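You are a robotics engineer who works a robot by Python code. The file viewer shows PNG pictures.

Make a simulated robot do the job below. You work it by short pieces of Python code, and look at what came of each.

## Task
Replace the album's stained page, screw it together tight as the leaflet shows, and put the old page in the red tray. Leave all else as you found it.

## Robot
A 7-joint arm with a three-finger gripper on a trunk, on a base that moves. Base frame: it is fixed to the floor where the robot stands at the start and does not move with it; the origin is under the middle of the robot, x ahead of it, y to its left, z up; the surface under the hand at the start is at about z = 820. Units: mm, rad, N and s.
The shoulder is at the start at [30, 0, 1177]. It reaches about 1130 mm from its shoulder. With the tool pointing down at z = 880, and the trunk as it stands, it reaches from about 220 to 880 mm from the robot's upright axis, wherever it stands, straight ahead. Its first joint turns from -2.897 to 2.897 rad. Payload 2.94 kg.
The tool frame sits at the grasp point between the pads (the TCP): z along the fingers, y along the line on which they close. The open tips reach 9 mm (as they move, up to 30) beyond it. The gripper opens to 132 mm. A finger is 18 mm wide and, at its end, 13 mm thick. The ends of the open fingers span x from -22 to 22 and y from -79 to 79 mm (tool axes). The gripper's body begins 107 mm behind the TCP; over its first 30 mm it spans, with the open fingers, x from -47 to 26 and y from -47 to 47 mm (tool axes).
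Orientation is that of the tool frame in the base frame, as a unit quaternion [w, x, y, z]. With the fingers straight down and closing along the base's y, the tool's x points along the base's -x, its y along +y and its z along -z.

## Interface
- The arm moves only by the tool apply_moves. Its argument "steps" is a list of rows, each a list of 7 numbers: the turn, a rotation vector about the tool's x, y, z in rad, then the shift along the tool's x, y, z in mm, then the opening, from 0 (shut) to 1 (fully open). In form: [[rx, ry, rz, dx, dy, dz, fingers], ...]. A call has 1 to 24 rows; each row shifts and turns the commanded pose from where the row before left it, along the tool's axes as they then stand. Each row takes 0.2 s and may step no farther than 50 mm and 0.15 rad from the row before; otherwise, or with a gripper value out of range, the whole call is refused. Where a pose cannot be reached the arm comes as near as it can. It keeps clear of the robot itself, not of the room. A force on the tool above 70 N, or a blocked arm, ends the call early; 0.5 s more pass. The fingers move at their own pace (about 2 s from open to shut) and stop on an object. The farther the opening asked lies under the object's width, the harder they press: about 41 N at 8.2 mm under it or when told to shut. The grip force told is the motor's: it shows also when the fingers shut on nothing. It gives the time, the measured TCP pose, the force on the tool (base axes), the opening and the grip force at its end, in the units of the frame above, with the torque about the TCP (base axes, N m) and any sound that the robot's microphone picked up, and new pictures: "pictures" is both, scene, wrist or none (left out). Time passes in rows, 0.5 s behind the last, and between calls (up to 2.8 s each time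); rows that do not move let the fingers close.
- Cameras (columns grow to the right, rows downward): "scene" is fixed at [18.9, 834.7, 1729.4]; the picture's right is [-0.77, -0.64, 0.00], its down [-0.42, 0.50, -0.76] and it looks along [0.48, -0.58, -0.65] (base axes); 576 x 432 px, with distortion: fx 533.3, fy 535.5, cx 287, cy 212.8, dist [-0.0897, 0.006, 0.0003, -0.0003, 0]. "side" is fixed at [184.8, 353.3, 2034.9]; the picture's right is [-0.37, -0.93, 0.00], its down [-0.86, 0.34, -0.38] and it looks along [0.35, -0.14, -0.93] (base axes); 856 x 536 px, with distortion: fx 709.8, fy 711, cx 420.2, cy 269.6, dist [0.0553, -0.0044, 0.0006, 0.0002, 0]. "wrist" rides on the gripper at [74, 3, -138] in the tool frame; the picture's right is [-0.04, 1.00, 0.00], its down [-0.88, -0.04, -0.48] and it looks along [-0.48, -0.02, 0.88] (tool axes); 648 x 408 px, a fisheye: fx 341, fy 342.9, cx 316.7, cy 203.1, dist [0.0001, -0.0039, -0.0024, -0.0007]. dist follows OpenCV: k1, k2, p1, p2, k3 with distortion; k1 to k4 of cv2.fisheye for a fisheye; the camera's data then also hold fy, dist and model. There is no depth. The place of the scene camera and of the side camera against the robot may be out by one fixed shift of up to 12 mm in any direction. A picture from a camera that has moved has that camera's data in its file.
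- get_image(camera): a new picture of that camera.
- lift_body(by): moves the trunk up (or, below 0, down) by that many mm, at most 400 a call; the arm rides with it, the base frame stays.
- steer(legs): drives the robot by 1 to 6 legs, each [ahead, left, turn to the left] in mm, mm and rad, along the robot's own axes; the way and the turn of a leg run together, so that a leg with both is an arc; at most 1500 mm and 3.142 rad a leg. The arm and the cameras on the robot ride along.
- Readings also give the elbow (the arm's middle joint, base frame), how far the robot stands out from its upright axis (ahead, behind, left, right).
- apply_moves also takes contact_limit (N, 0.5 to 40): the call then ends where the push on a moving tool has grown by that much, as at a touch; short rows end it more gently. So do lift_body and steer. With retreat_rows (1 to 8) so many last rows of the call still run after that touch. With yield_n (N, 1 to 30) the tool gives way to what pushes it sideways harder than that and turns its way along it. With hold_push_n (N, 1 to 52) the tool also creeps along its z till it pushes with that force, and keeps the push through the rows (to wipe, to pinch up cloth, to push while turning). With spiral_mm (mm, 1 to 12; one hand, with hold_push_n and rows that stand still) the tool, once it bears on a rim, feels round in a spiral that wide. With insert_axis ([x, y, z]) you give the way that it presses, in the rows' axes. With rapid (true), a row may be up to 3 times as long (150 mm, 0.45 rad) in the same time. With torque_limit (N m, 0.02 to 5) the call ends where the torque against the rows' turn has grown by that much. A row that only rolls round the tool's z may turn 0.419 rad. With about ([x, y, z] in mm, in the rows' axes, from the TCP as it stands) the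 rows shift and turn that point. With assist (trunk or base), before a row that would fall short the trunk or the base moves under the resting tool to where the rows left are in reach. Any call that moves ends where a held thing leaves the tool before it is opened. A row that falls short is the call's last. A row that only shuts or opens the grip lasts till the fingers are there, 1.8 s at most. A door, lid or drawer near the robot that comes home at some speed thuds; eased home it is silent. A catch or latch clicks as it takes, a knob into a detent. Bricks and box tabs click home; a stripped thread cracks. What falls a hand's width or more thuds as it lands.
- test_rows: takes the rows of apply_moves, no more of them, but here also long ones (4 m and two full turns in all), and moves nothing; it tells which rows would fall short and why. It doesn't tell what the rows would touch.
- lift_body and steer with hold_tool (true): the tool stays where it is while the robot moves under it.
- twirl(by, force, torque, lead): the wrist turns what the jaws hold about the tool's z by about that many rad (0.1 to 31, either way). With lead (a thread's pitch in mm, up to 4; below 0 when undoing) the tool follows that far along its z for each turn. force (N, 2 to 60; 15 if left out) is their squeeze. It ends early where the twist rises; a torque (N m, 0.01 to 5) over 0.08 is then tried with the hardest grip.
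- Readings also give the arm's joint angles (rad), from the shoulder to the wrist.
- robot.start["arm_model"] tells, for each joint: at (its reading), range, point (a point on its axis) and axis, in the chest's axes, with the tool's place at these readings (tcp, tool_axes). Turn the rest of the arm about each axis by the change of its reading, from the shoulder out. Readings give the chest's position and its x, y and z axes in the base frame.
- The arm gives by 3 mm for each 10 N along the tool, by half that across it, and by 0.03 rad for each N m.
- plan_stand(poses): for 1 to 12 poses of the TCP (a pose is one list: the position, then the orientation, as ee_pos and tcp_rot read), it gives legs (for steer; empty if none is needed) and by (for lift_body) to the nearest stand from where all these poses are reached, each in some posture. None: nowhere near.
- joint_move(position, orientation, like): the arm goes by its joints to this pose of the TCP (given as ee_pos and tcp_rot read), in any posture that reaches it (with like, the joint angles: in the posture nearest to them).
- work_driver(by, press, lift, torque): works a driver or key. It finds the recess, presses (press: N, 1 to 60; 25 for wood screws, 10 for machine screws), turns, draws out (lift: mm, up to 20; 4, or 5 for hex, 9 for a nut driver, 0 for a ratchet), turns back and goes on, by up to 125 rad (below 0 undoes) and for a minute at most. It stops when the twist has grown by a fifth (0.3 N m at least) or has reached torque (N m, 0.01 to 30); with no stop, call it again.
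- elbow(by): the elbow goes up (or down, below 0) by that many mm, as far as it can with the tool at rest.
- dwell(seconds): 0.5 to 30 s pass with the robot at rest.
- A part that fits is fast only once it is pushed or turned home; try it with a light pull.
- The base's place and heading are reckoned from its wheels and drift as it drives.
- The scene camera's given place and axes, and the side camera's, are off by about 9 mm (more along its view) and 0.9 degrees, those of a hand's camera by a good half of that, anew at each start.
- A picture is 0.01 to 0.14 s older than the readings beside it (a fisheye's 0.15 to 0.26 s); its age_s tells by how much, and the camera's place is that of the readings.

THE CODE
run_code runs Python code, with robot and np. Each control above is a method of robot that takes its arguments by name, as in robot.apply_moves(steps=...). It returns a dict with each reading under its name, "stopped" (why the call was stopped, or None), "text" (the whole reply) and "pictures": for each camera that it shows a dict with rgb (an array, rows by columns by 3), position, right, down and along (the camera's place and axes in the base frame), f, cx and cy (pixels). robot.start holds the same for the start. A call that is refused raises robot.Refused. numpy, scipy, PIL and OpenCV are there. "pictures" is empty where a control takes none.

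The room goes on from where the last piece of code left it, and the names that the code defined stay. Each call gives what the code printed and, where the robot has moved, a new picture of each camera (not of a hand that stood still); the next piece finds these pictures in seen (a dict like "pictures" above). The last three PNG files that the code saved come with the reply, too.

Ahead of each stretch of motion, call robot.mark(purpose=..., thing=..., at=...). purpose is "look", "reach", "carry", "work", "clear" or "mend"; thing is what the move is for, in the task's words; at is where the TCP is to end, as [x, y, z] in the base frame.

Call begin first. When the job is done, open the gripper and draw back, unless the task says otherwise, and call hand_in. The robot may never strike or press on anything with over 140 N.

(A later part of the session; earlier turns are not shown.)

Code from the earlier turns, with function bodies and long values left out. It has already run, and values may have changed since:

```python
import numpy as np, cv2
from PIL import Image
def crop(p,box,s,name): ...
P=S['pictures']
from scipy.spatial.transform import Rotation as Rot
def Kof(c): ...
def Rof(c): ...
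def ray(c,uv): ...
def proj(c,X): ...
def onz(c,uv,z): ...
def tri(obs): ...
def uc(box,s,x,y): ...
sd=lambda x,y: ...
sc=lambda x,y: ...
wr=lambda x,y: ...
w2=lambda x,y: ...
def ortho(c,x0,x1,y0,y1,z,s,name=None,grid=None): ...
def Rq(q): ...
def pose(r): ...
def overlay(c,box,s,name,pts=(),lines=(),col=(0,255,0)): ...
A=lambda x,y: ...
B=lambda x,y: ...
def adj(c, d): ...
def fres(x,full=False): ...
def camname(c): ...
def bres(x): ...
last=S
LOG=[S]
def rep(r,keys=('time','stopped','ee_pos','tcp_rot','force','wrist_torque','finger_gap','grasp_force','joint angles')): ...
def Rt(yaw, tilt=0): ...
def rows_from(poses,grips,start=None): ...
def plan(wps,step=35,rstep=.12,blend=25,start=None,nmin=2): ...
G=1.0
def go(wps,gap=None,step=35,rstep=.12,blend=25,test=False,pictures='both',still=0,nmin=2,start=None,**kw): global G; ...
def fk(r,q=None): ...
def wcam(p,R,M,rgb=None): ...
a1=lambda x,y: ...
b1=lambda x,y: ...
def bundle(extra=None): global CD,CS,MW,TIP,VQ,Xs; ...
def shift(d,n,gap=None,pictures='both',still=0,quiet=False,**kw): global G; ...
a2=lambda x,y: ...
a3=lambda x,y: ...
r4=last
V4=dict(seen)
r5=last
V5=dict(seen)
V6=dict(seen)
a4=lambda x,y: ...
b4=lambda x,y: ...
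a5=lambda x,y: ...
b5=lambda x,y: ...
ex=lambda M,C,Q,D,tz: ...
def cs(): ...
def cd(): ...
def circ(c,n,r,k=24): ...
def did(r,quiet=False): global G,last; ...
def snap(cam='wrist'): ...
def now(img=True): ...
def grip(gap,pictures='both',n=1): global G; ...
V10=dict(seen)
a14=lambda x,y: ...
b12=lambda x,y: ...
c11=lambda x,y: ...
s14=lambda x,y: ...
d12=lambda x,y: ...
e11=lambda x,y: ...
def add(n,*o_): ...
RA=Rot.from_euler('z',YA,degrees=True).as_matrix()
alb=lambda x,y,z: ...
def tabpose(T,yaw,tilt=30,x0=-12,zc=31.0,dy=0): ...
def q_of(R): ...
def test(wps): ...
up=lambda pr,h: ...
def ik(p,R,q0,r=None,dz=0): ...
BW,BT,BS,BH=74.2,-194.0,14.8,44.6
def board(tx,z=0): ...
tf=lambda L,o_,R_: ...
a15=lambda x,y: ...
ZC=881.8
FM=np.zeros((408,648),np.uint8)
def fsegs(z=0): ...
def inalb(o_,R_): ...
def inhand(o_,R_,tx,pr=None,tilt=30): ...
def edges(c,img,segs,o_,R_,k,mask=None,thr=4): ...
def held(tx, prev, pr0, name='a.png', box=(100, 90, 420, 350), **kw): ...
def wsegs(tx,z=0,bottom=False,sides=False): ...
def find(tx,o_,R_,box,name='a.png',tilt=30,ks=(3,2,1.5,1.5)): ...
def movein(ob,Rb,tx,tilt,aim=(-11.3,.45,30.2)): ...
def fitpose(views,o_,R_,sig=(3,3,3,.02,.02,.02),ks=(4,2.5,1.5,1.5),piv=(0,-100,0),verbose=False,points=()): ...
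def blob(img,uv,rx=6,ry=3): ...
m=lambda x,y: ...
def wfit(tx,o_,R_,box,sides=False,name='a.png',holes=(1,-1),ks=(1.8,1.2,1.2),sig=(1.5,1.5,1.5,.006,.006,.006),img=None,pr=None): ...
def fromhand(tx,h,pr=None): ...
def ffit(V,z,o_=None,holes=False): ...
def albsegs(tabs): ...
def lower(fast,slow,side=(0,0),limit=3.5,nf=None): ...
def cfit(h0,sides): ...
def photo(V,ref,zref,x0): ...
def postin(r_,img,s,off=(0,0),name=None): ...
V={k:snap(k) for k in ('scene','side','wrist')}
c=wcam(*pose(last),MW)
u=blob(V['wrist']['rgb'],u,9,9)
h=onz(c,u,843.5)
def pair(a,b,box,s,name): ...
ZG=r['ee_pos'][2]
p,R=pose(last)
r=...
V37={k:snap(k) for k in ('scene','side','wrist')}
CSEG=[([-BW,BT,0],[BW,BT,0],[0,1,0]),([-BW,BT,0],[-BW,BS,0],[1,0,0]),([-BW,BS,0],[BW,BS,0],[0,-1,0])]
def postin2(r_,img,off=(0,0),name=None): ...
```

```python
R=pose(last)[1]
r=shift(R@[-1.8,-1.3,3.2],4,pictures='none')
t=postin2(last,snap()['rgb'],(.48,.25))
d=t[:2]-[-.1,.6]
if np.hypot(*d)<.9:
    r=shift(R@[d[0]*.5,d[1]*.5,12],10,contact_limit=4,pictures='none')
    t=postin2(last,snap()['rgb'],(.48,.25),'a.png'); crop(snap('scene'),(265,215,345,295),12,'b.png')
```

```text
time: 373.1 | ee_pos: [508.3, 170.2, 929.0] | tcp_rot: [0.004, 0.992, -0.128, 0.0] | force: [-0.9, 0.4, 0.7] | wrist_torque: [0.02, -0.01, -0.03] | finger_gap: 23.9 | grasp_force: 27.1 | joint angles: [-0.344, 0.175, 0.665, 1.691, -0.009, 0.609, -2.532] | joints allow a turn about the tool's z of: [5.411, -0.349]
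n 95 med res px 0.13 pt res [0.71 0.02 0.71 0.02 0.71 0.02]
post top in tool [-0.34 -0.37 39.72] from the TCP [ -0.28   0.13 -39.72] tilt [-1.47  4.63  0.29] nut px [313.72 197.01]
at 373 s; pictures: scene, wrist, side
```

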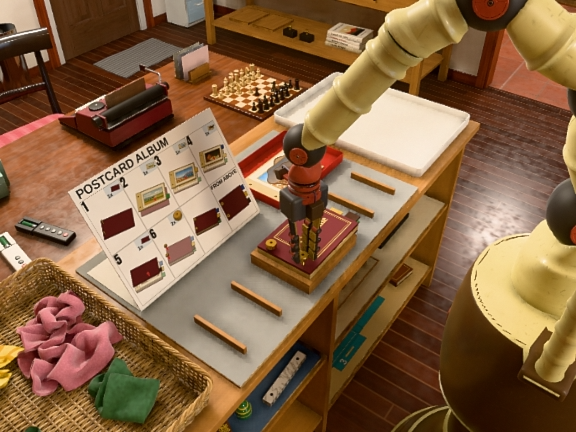

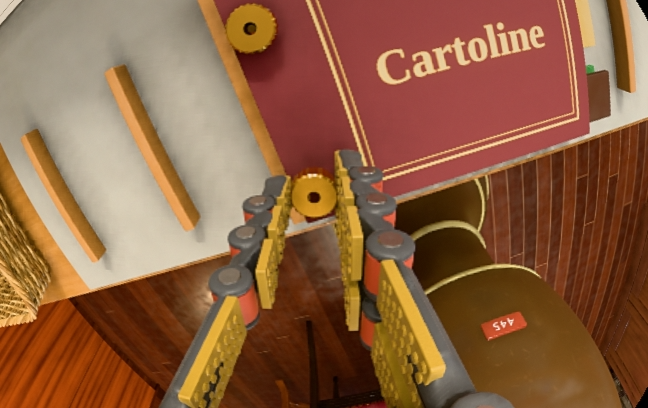

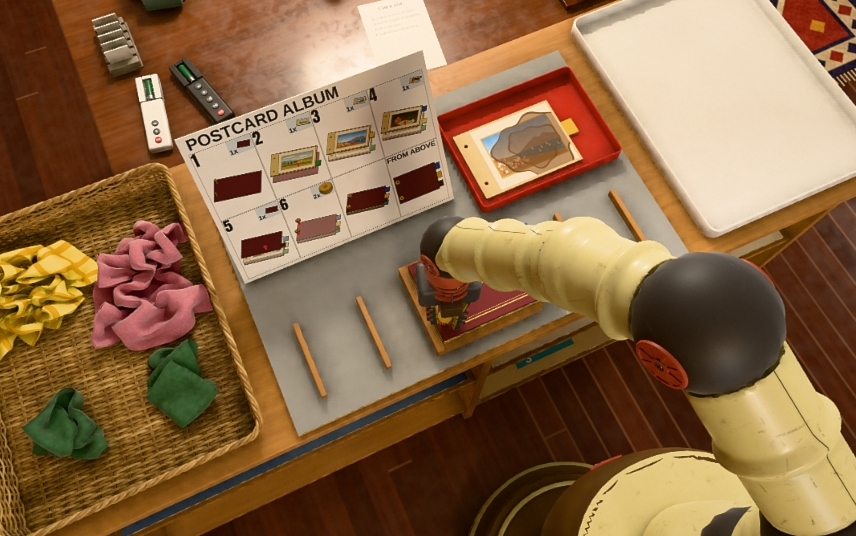

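```python
rows=[[0,0,0,-.05,-.35,.8,G]]*2+[[0,0,0,0,0,1.1,G]]*11
r=did(robot.apply_moves(steps=rows,contact_limit=4,pictures='none'))
t=postin2(last,snap()['rgb'],(.48,.25),'a.png'); crop(snap('scene'),(265,215,345,295),12,'b.png')
```

```text
time: 374.7 | ee_pos: [508.7, 171.9, 928.4] | tcp_rot: [0.003, 0.992, -0.129, 0.001] | force: [0.3, -1.0, -1.1] | wrist_torque: [-0.01, -0.01, -0.01] | finger_gap: 23.9 | grasp_force: 27.4 | joint angles: [-0.346, 0.176, 0.667, 1.689, -0.009, 0.606, -2.532] | joints allow a turn about the tool's z of: [5.411, -0.349] | stopped in row 6: the force on the tool changed by as much as was asked; the commanded pose now lies on the row's line, as far along as the tool got
n 96 med res px 0.13 pt res [0.61 0.06 0.61 0.06 0.61 0.06]
post top in tool [-0.09  1.91 36.1 ] from the TCP [ -0.53  -2.05 -36.09] tilt [-0.39  2.77 -1.17] nut px [313.62 197.01]
at 375 s; pictures: scene, wrist, side, a.png, b.png
```

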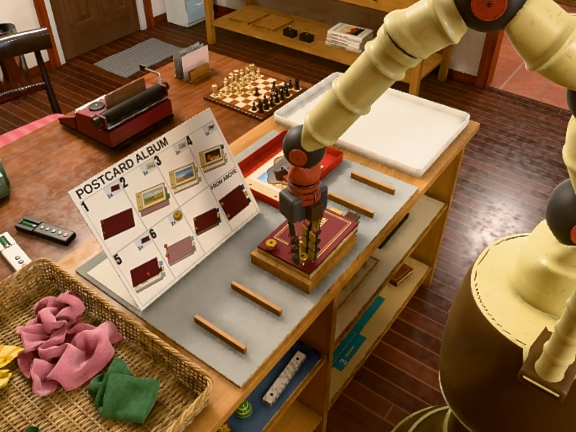

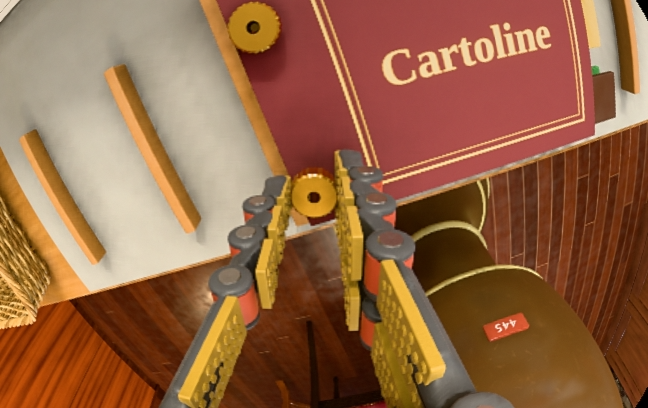

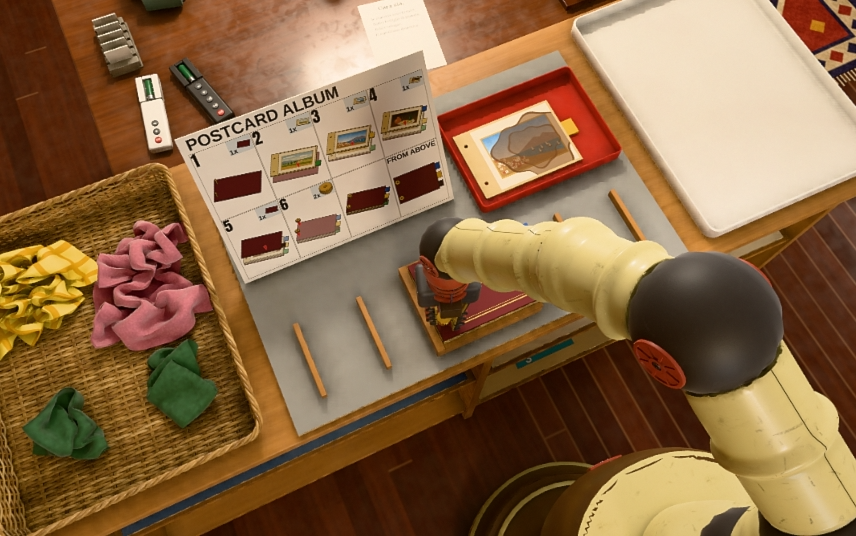

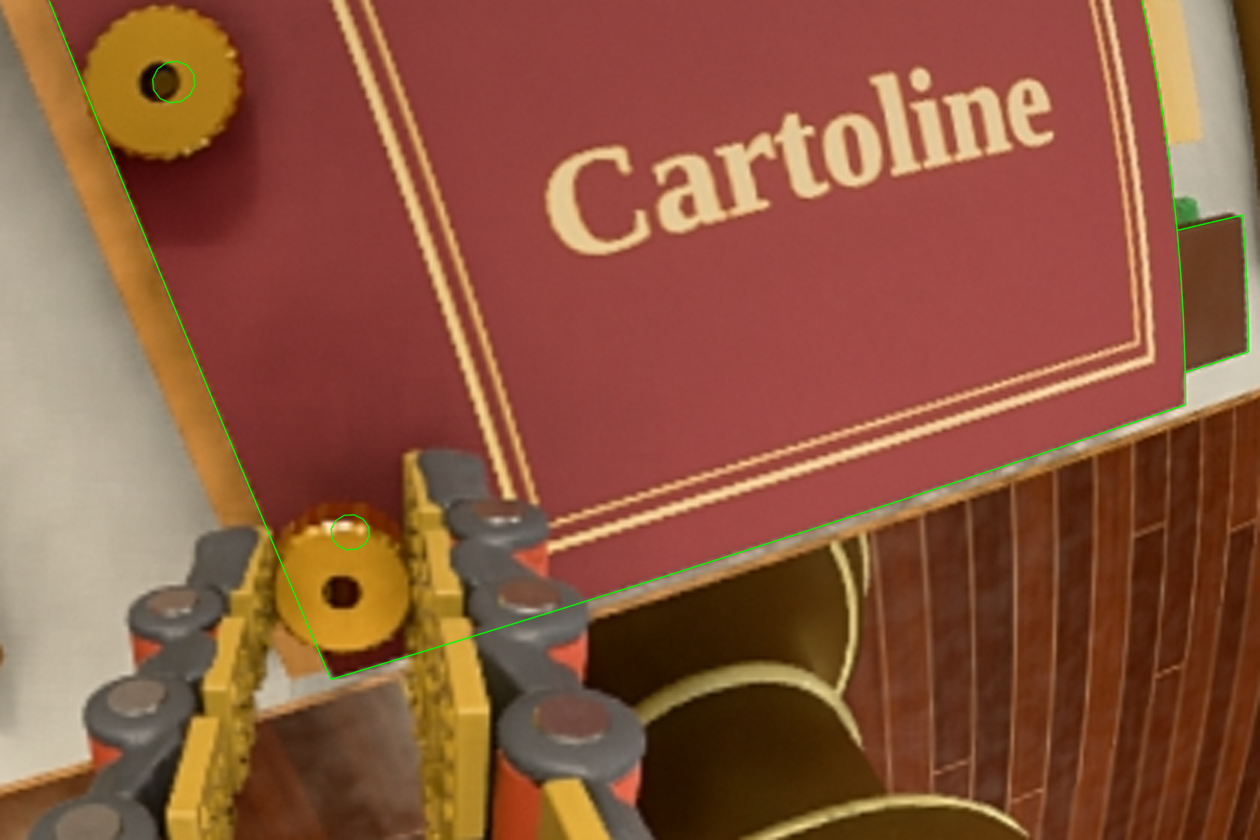

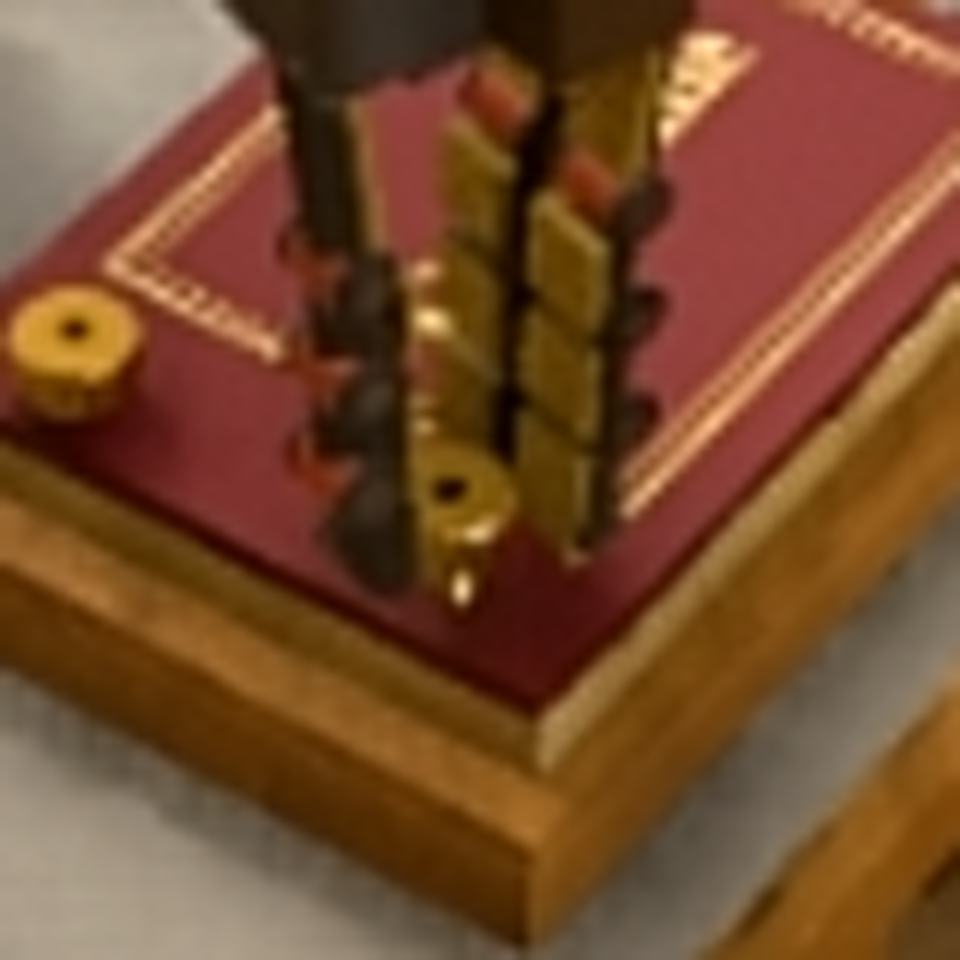

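```python
robot.mark(purpose='work',thing='near nut of the album',at=[509.2,169.8,917])
rows=[[0,0,0,0,.19,0,G]]*6+[[0,0,0,0,0,0,G]]*5
r=did(robot.apply_moves(steps=rows,hold_push_n=4,pictures='none'))
t=postin2(last,snap()['rgb'],(.48,.25),'a.png'); crop(snap('scene'),(265,215,345,295),12,'b.png')
```

```text
time: 377.1 | ee_pos: [507.9, 170.3, 921.1] | tcp_rot: [0.003, 0.992, -0.129, 0.001] | force: [-3.0, -1.0, 2.4] | mean force: [-1.48, -0.81, 3.24] | wrist_torque: [0.02, -0.01, 0.01] | finger_gap: 23.9 | grasp_force: 27.0 | joint angles: [-0.344, 0.187, 0.674, 1.686, -0.009, 0.593, -2.534] | joints allow a turn about the tool's z of: [5.411, -0.349]
n 97 med res px 0.16 pt res [0.61 0.05 0.61 0.05 0.61 0.05]
post top in tool [ 0.53  0.09 29.56] from the TCP [  0.52  -0.41 -29.56] tilt [-0.96  1.7  -2.33] nut px [313.75 196.96]
at 377 s; pictures: scene, wrist, side, a.png, b.png
```

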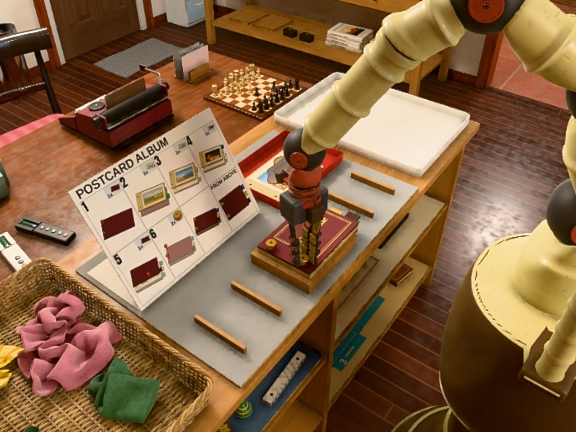

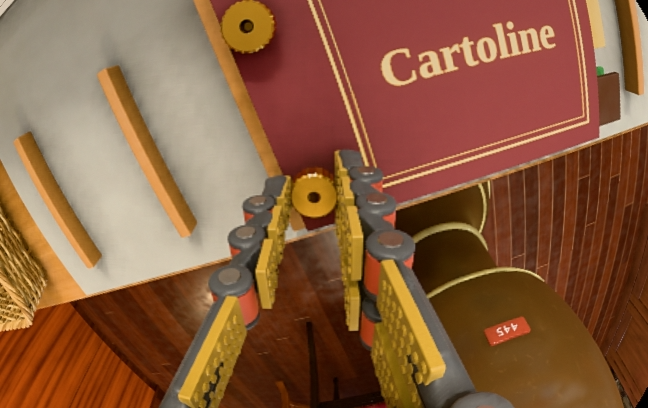

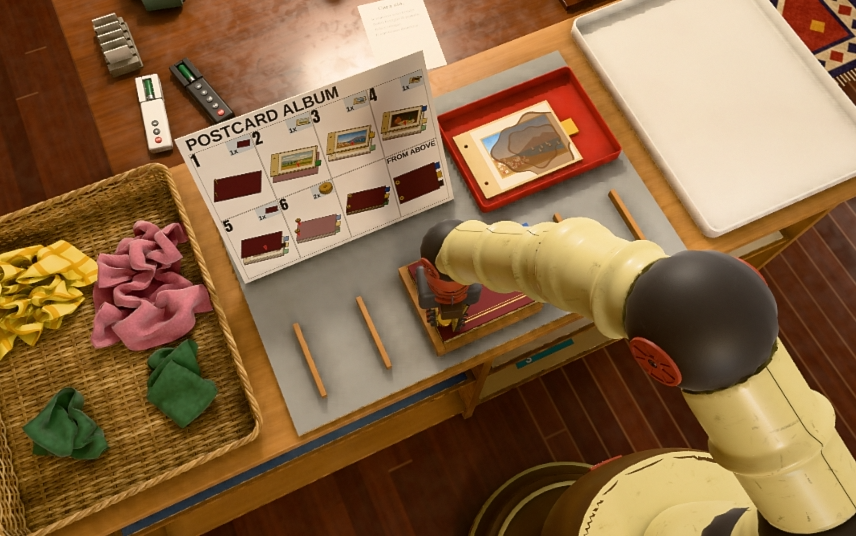

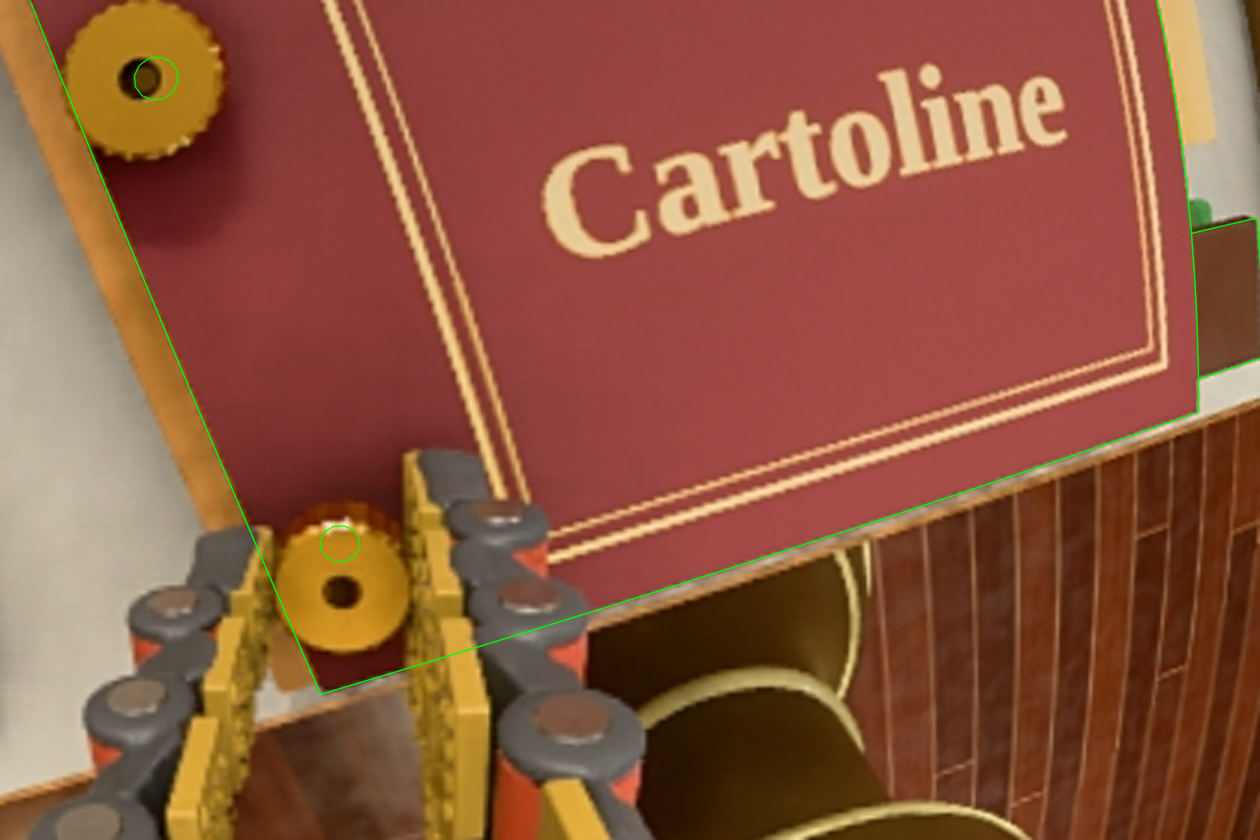

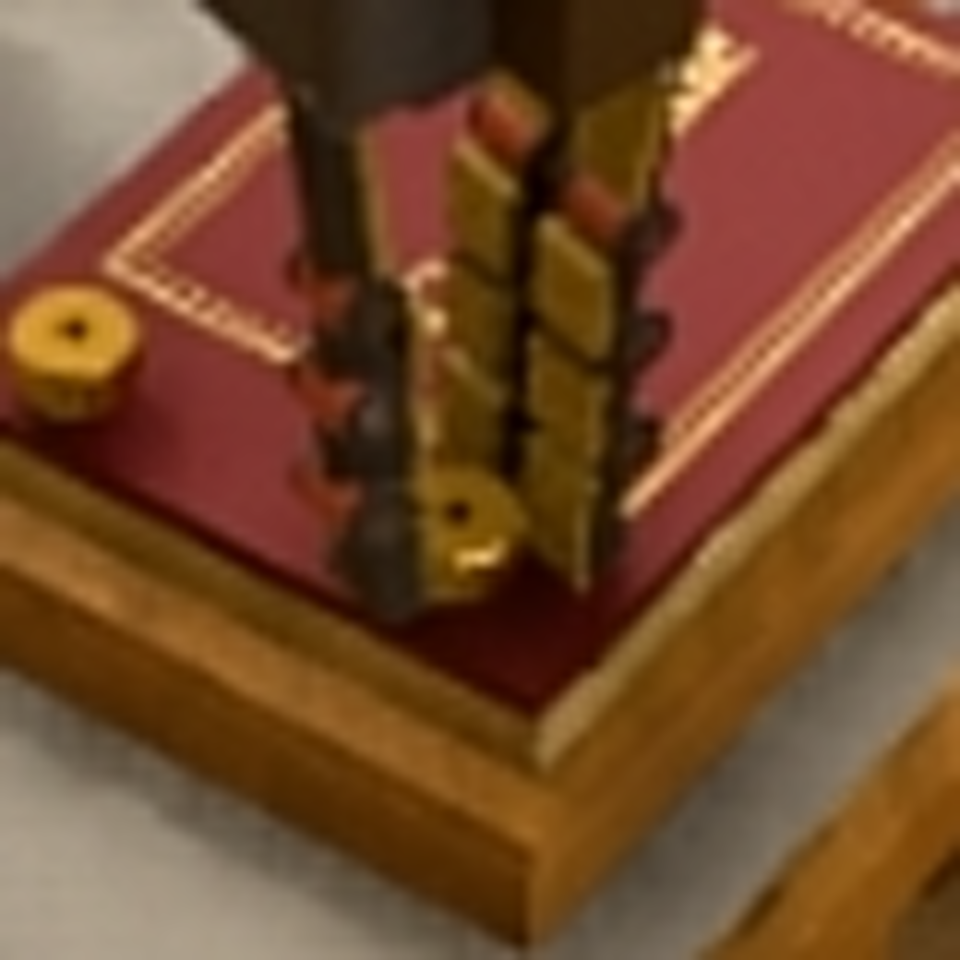

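```python
r=did(robot.twirl(by=31,force=20,torque=0.4,lead=1.0))
crop(snap(),(230,120,400,250),6,'a.png'); crop(snap('scene'),(265,215,345,295),12,'b.png')
```

```text
time: 445.4 | ee_pos: [508.9, 170.8, 917.8] | tcp_rot: [-0.004, -0.57, 0.821, -0.008] | force: [0.1, -0.2, -0.3] | mean force: [-0.34, -0.62, -0.21] | wrist_torque: [-0.01, -0.02, 0.01] | finger_gap: 35.3 | grasp_force: 0.1 | joint angles: [-0.349, 0.208, 0.654, 1.698, -0.03, 0.583, -0.84] | fingers rolled: 25.517 | strokes: 11 | stopped: it turns too hard, or the strokes slip, at about 0.37 N m
at 445 s; pictures: scene, wrist, side, a.png, b.png
```

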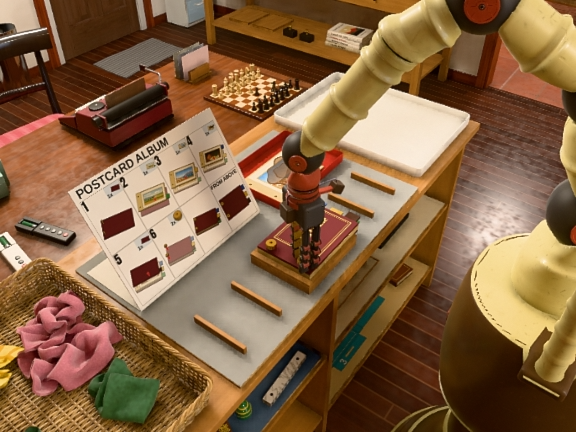

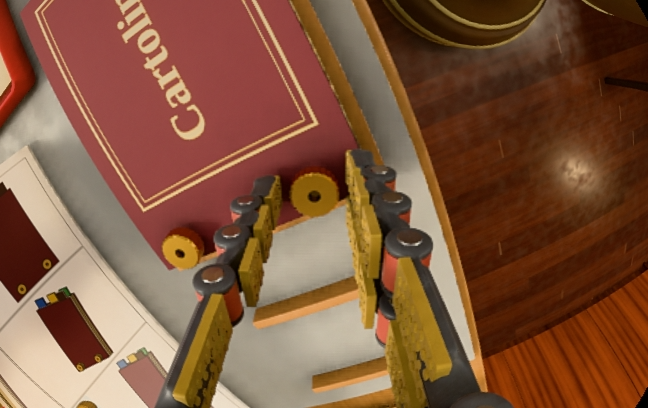

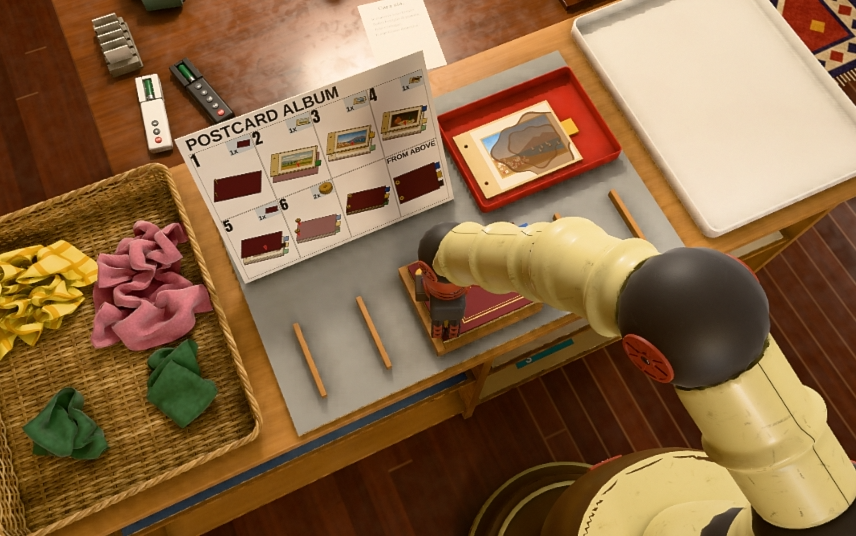

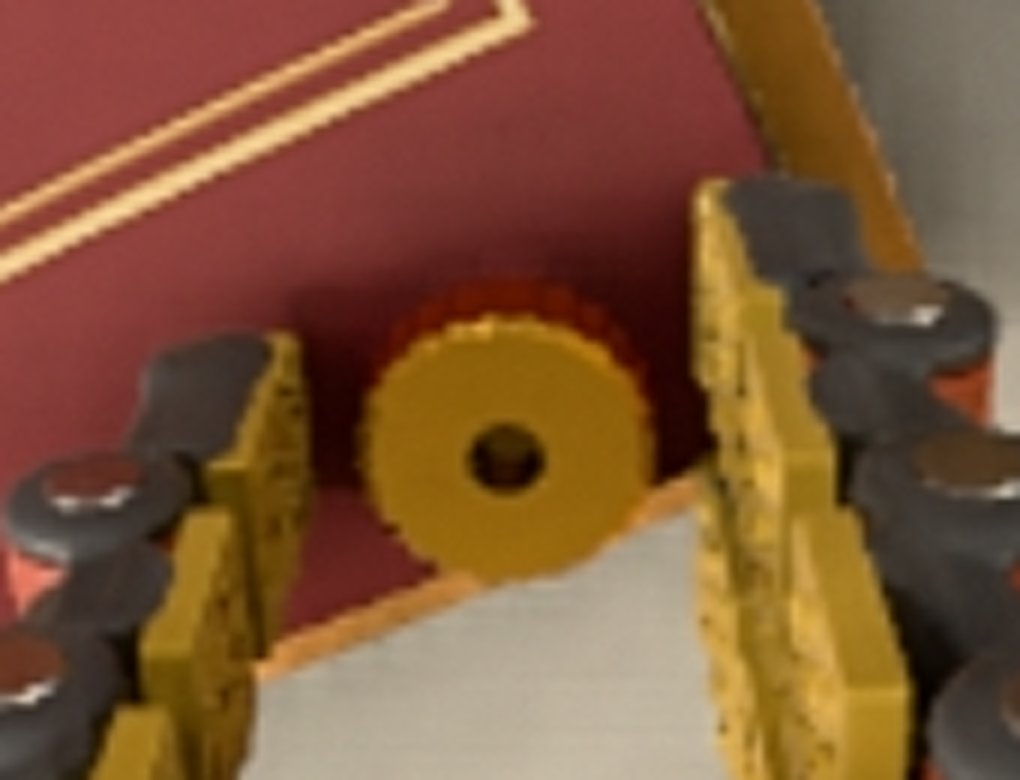

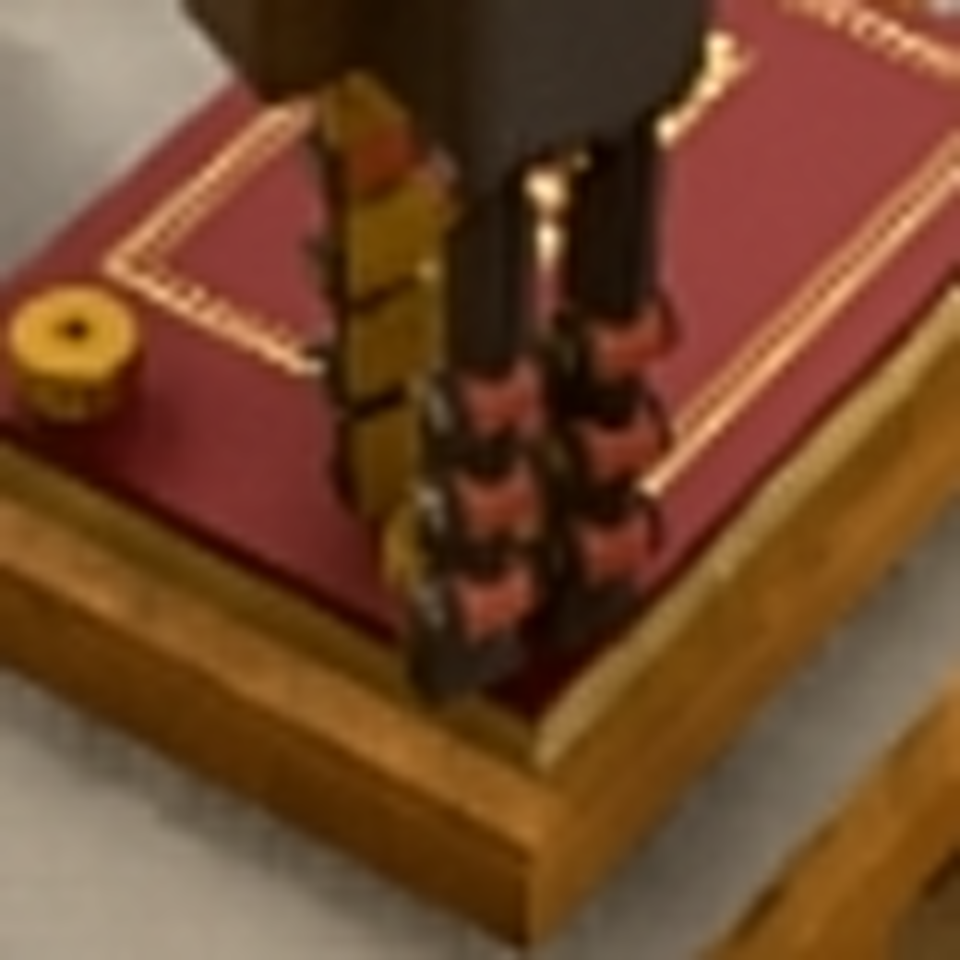

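```python
robot.mark(purpose='clear',thing='album',at=[490,30,1030])
p,R=pose(last)
ps=plan([(p+[0,0,60],R),([490,30,1030],Rt(45))],35,.12,25)
rows=rows_from(ps,[G]*2+[1.0]*(len(ps)-2)); rows+=[[0,0,0,0,0,0,1.0]]; G=1.0
r=did(robot.apply_moves(steps=rows,pictures='none'))
V={k:snap(k) for k in ('scene','side','wrist')}
pair(P['scene'],V['scene'],(245,220,335,300),7,'a.png')
for v in (P,V):
    print([blob(v['scene']['rgb'],u,2,2) for u in ((270.6,241.8),(302.2,258.4))],[blob(v['side']['rgb'],u,3,3) for u in ((422.1,272.9),(444.6,318.1))])
for k,n in (('side','b.png'),('scene','c.png')):
    Image.fromarray(np.clip(np.abs(P[k]['rgb'].astype(int)-V[k]['rgb'].astype(int))*2,0,255).astype(np.uint8)).save(n)
print([l for r_ in LOG for l in r_['text'].split('\n') if 'sound' in l or 'heard' in l or 'thud' in l or 'crack' in l])
```

```text
time: 447.8 | ee_pos: [490.1, 28.7, 1028.9] | tcp_rot: [0.0, -0.383, 0.924, -0.001] | force: [-0.4, -0.6, 0.7] | wrist_torque: [0.0, -0.02, 0.01] | finger_gap: 132.2 | grasp_force: 0.0 | joint angles: [-0.061, -0.038, 0.574, 1.847, 0.0, 0.752, -0.726] | joints allow a turn about the tool's z of: [3.665, -2.269]
[array([270.49, 241.74]), array([302.31, 258.3 ])] [array([422.08, 273.04]), array([444.46, 318.07])]
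[array([270.81, 242.02]), array([302.5 , 258.55])] [array([421.93, 273.72]), array([444.17, 318.8 ])]
[]
at 448 s; pictures: scene, wrist, side, a.png, b.png, c.png
```

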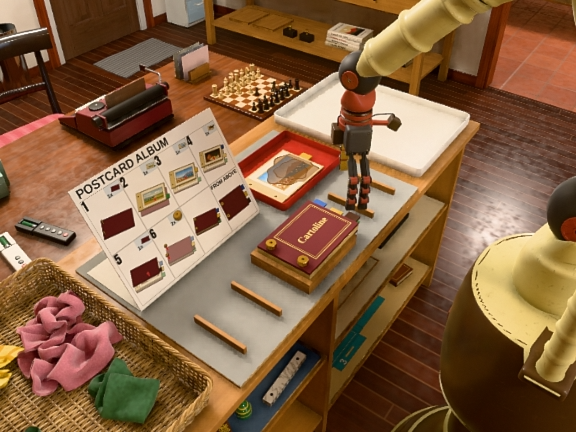

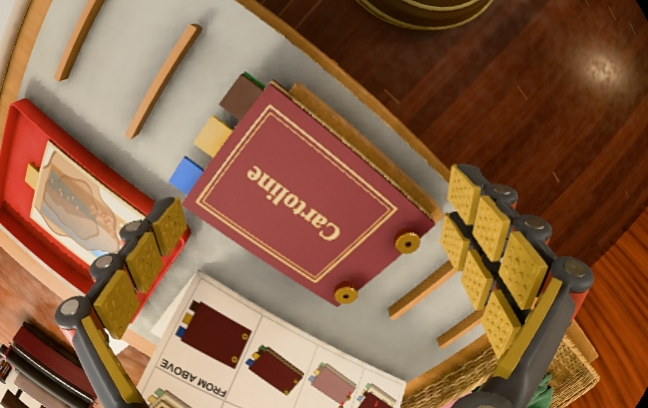

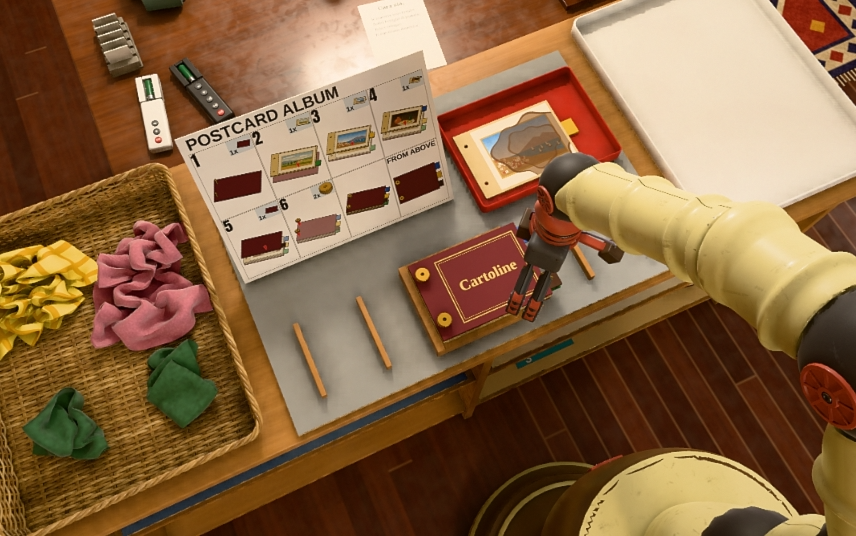

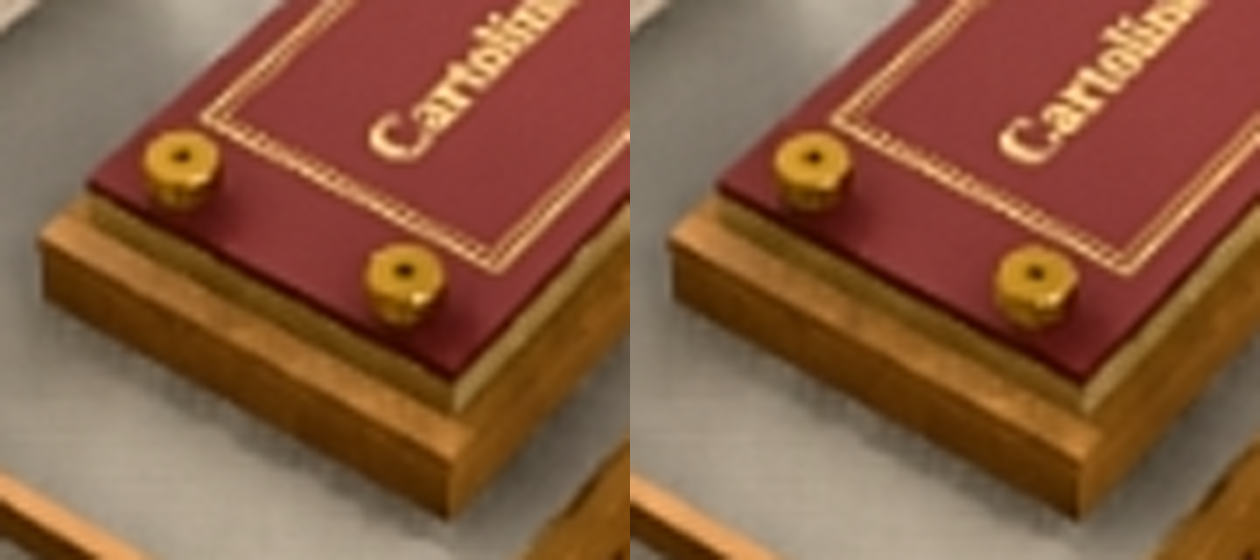

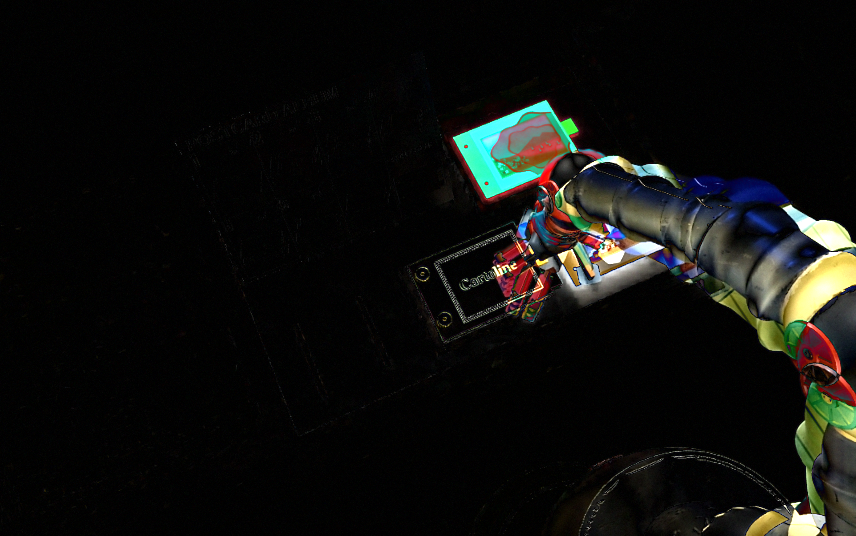

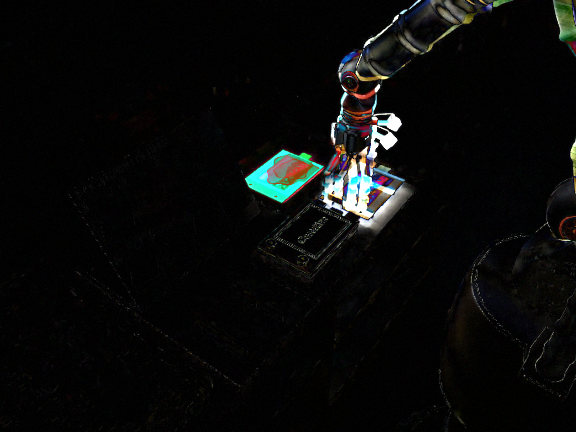

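Request:
hand_in()

```text
Handed in.
```

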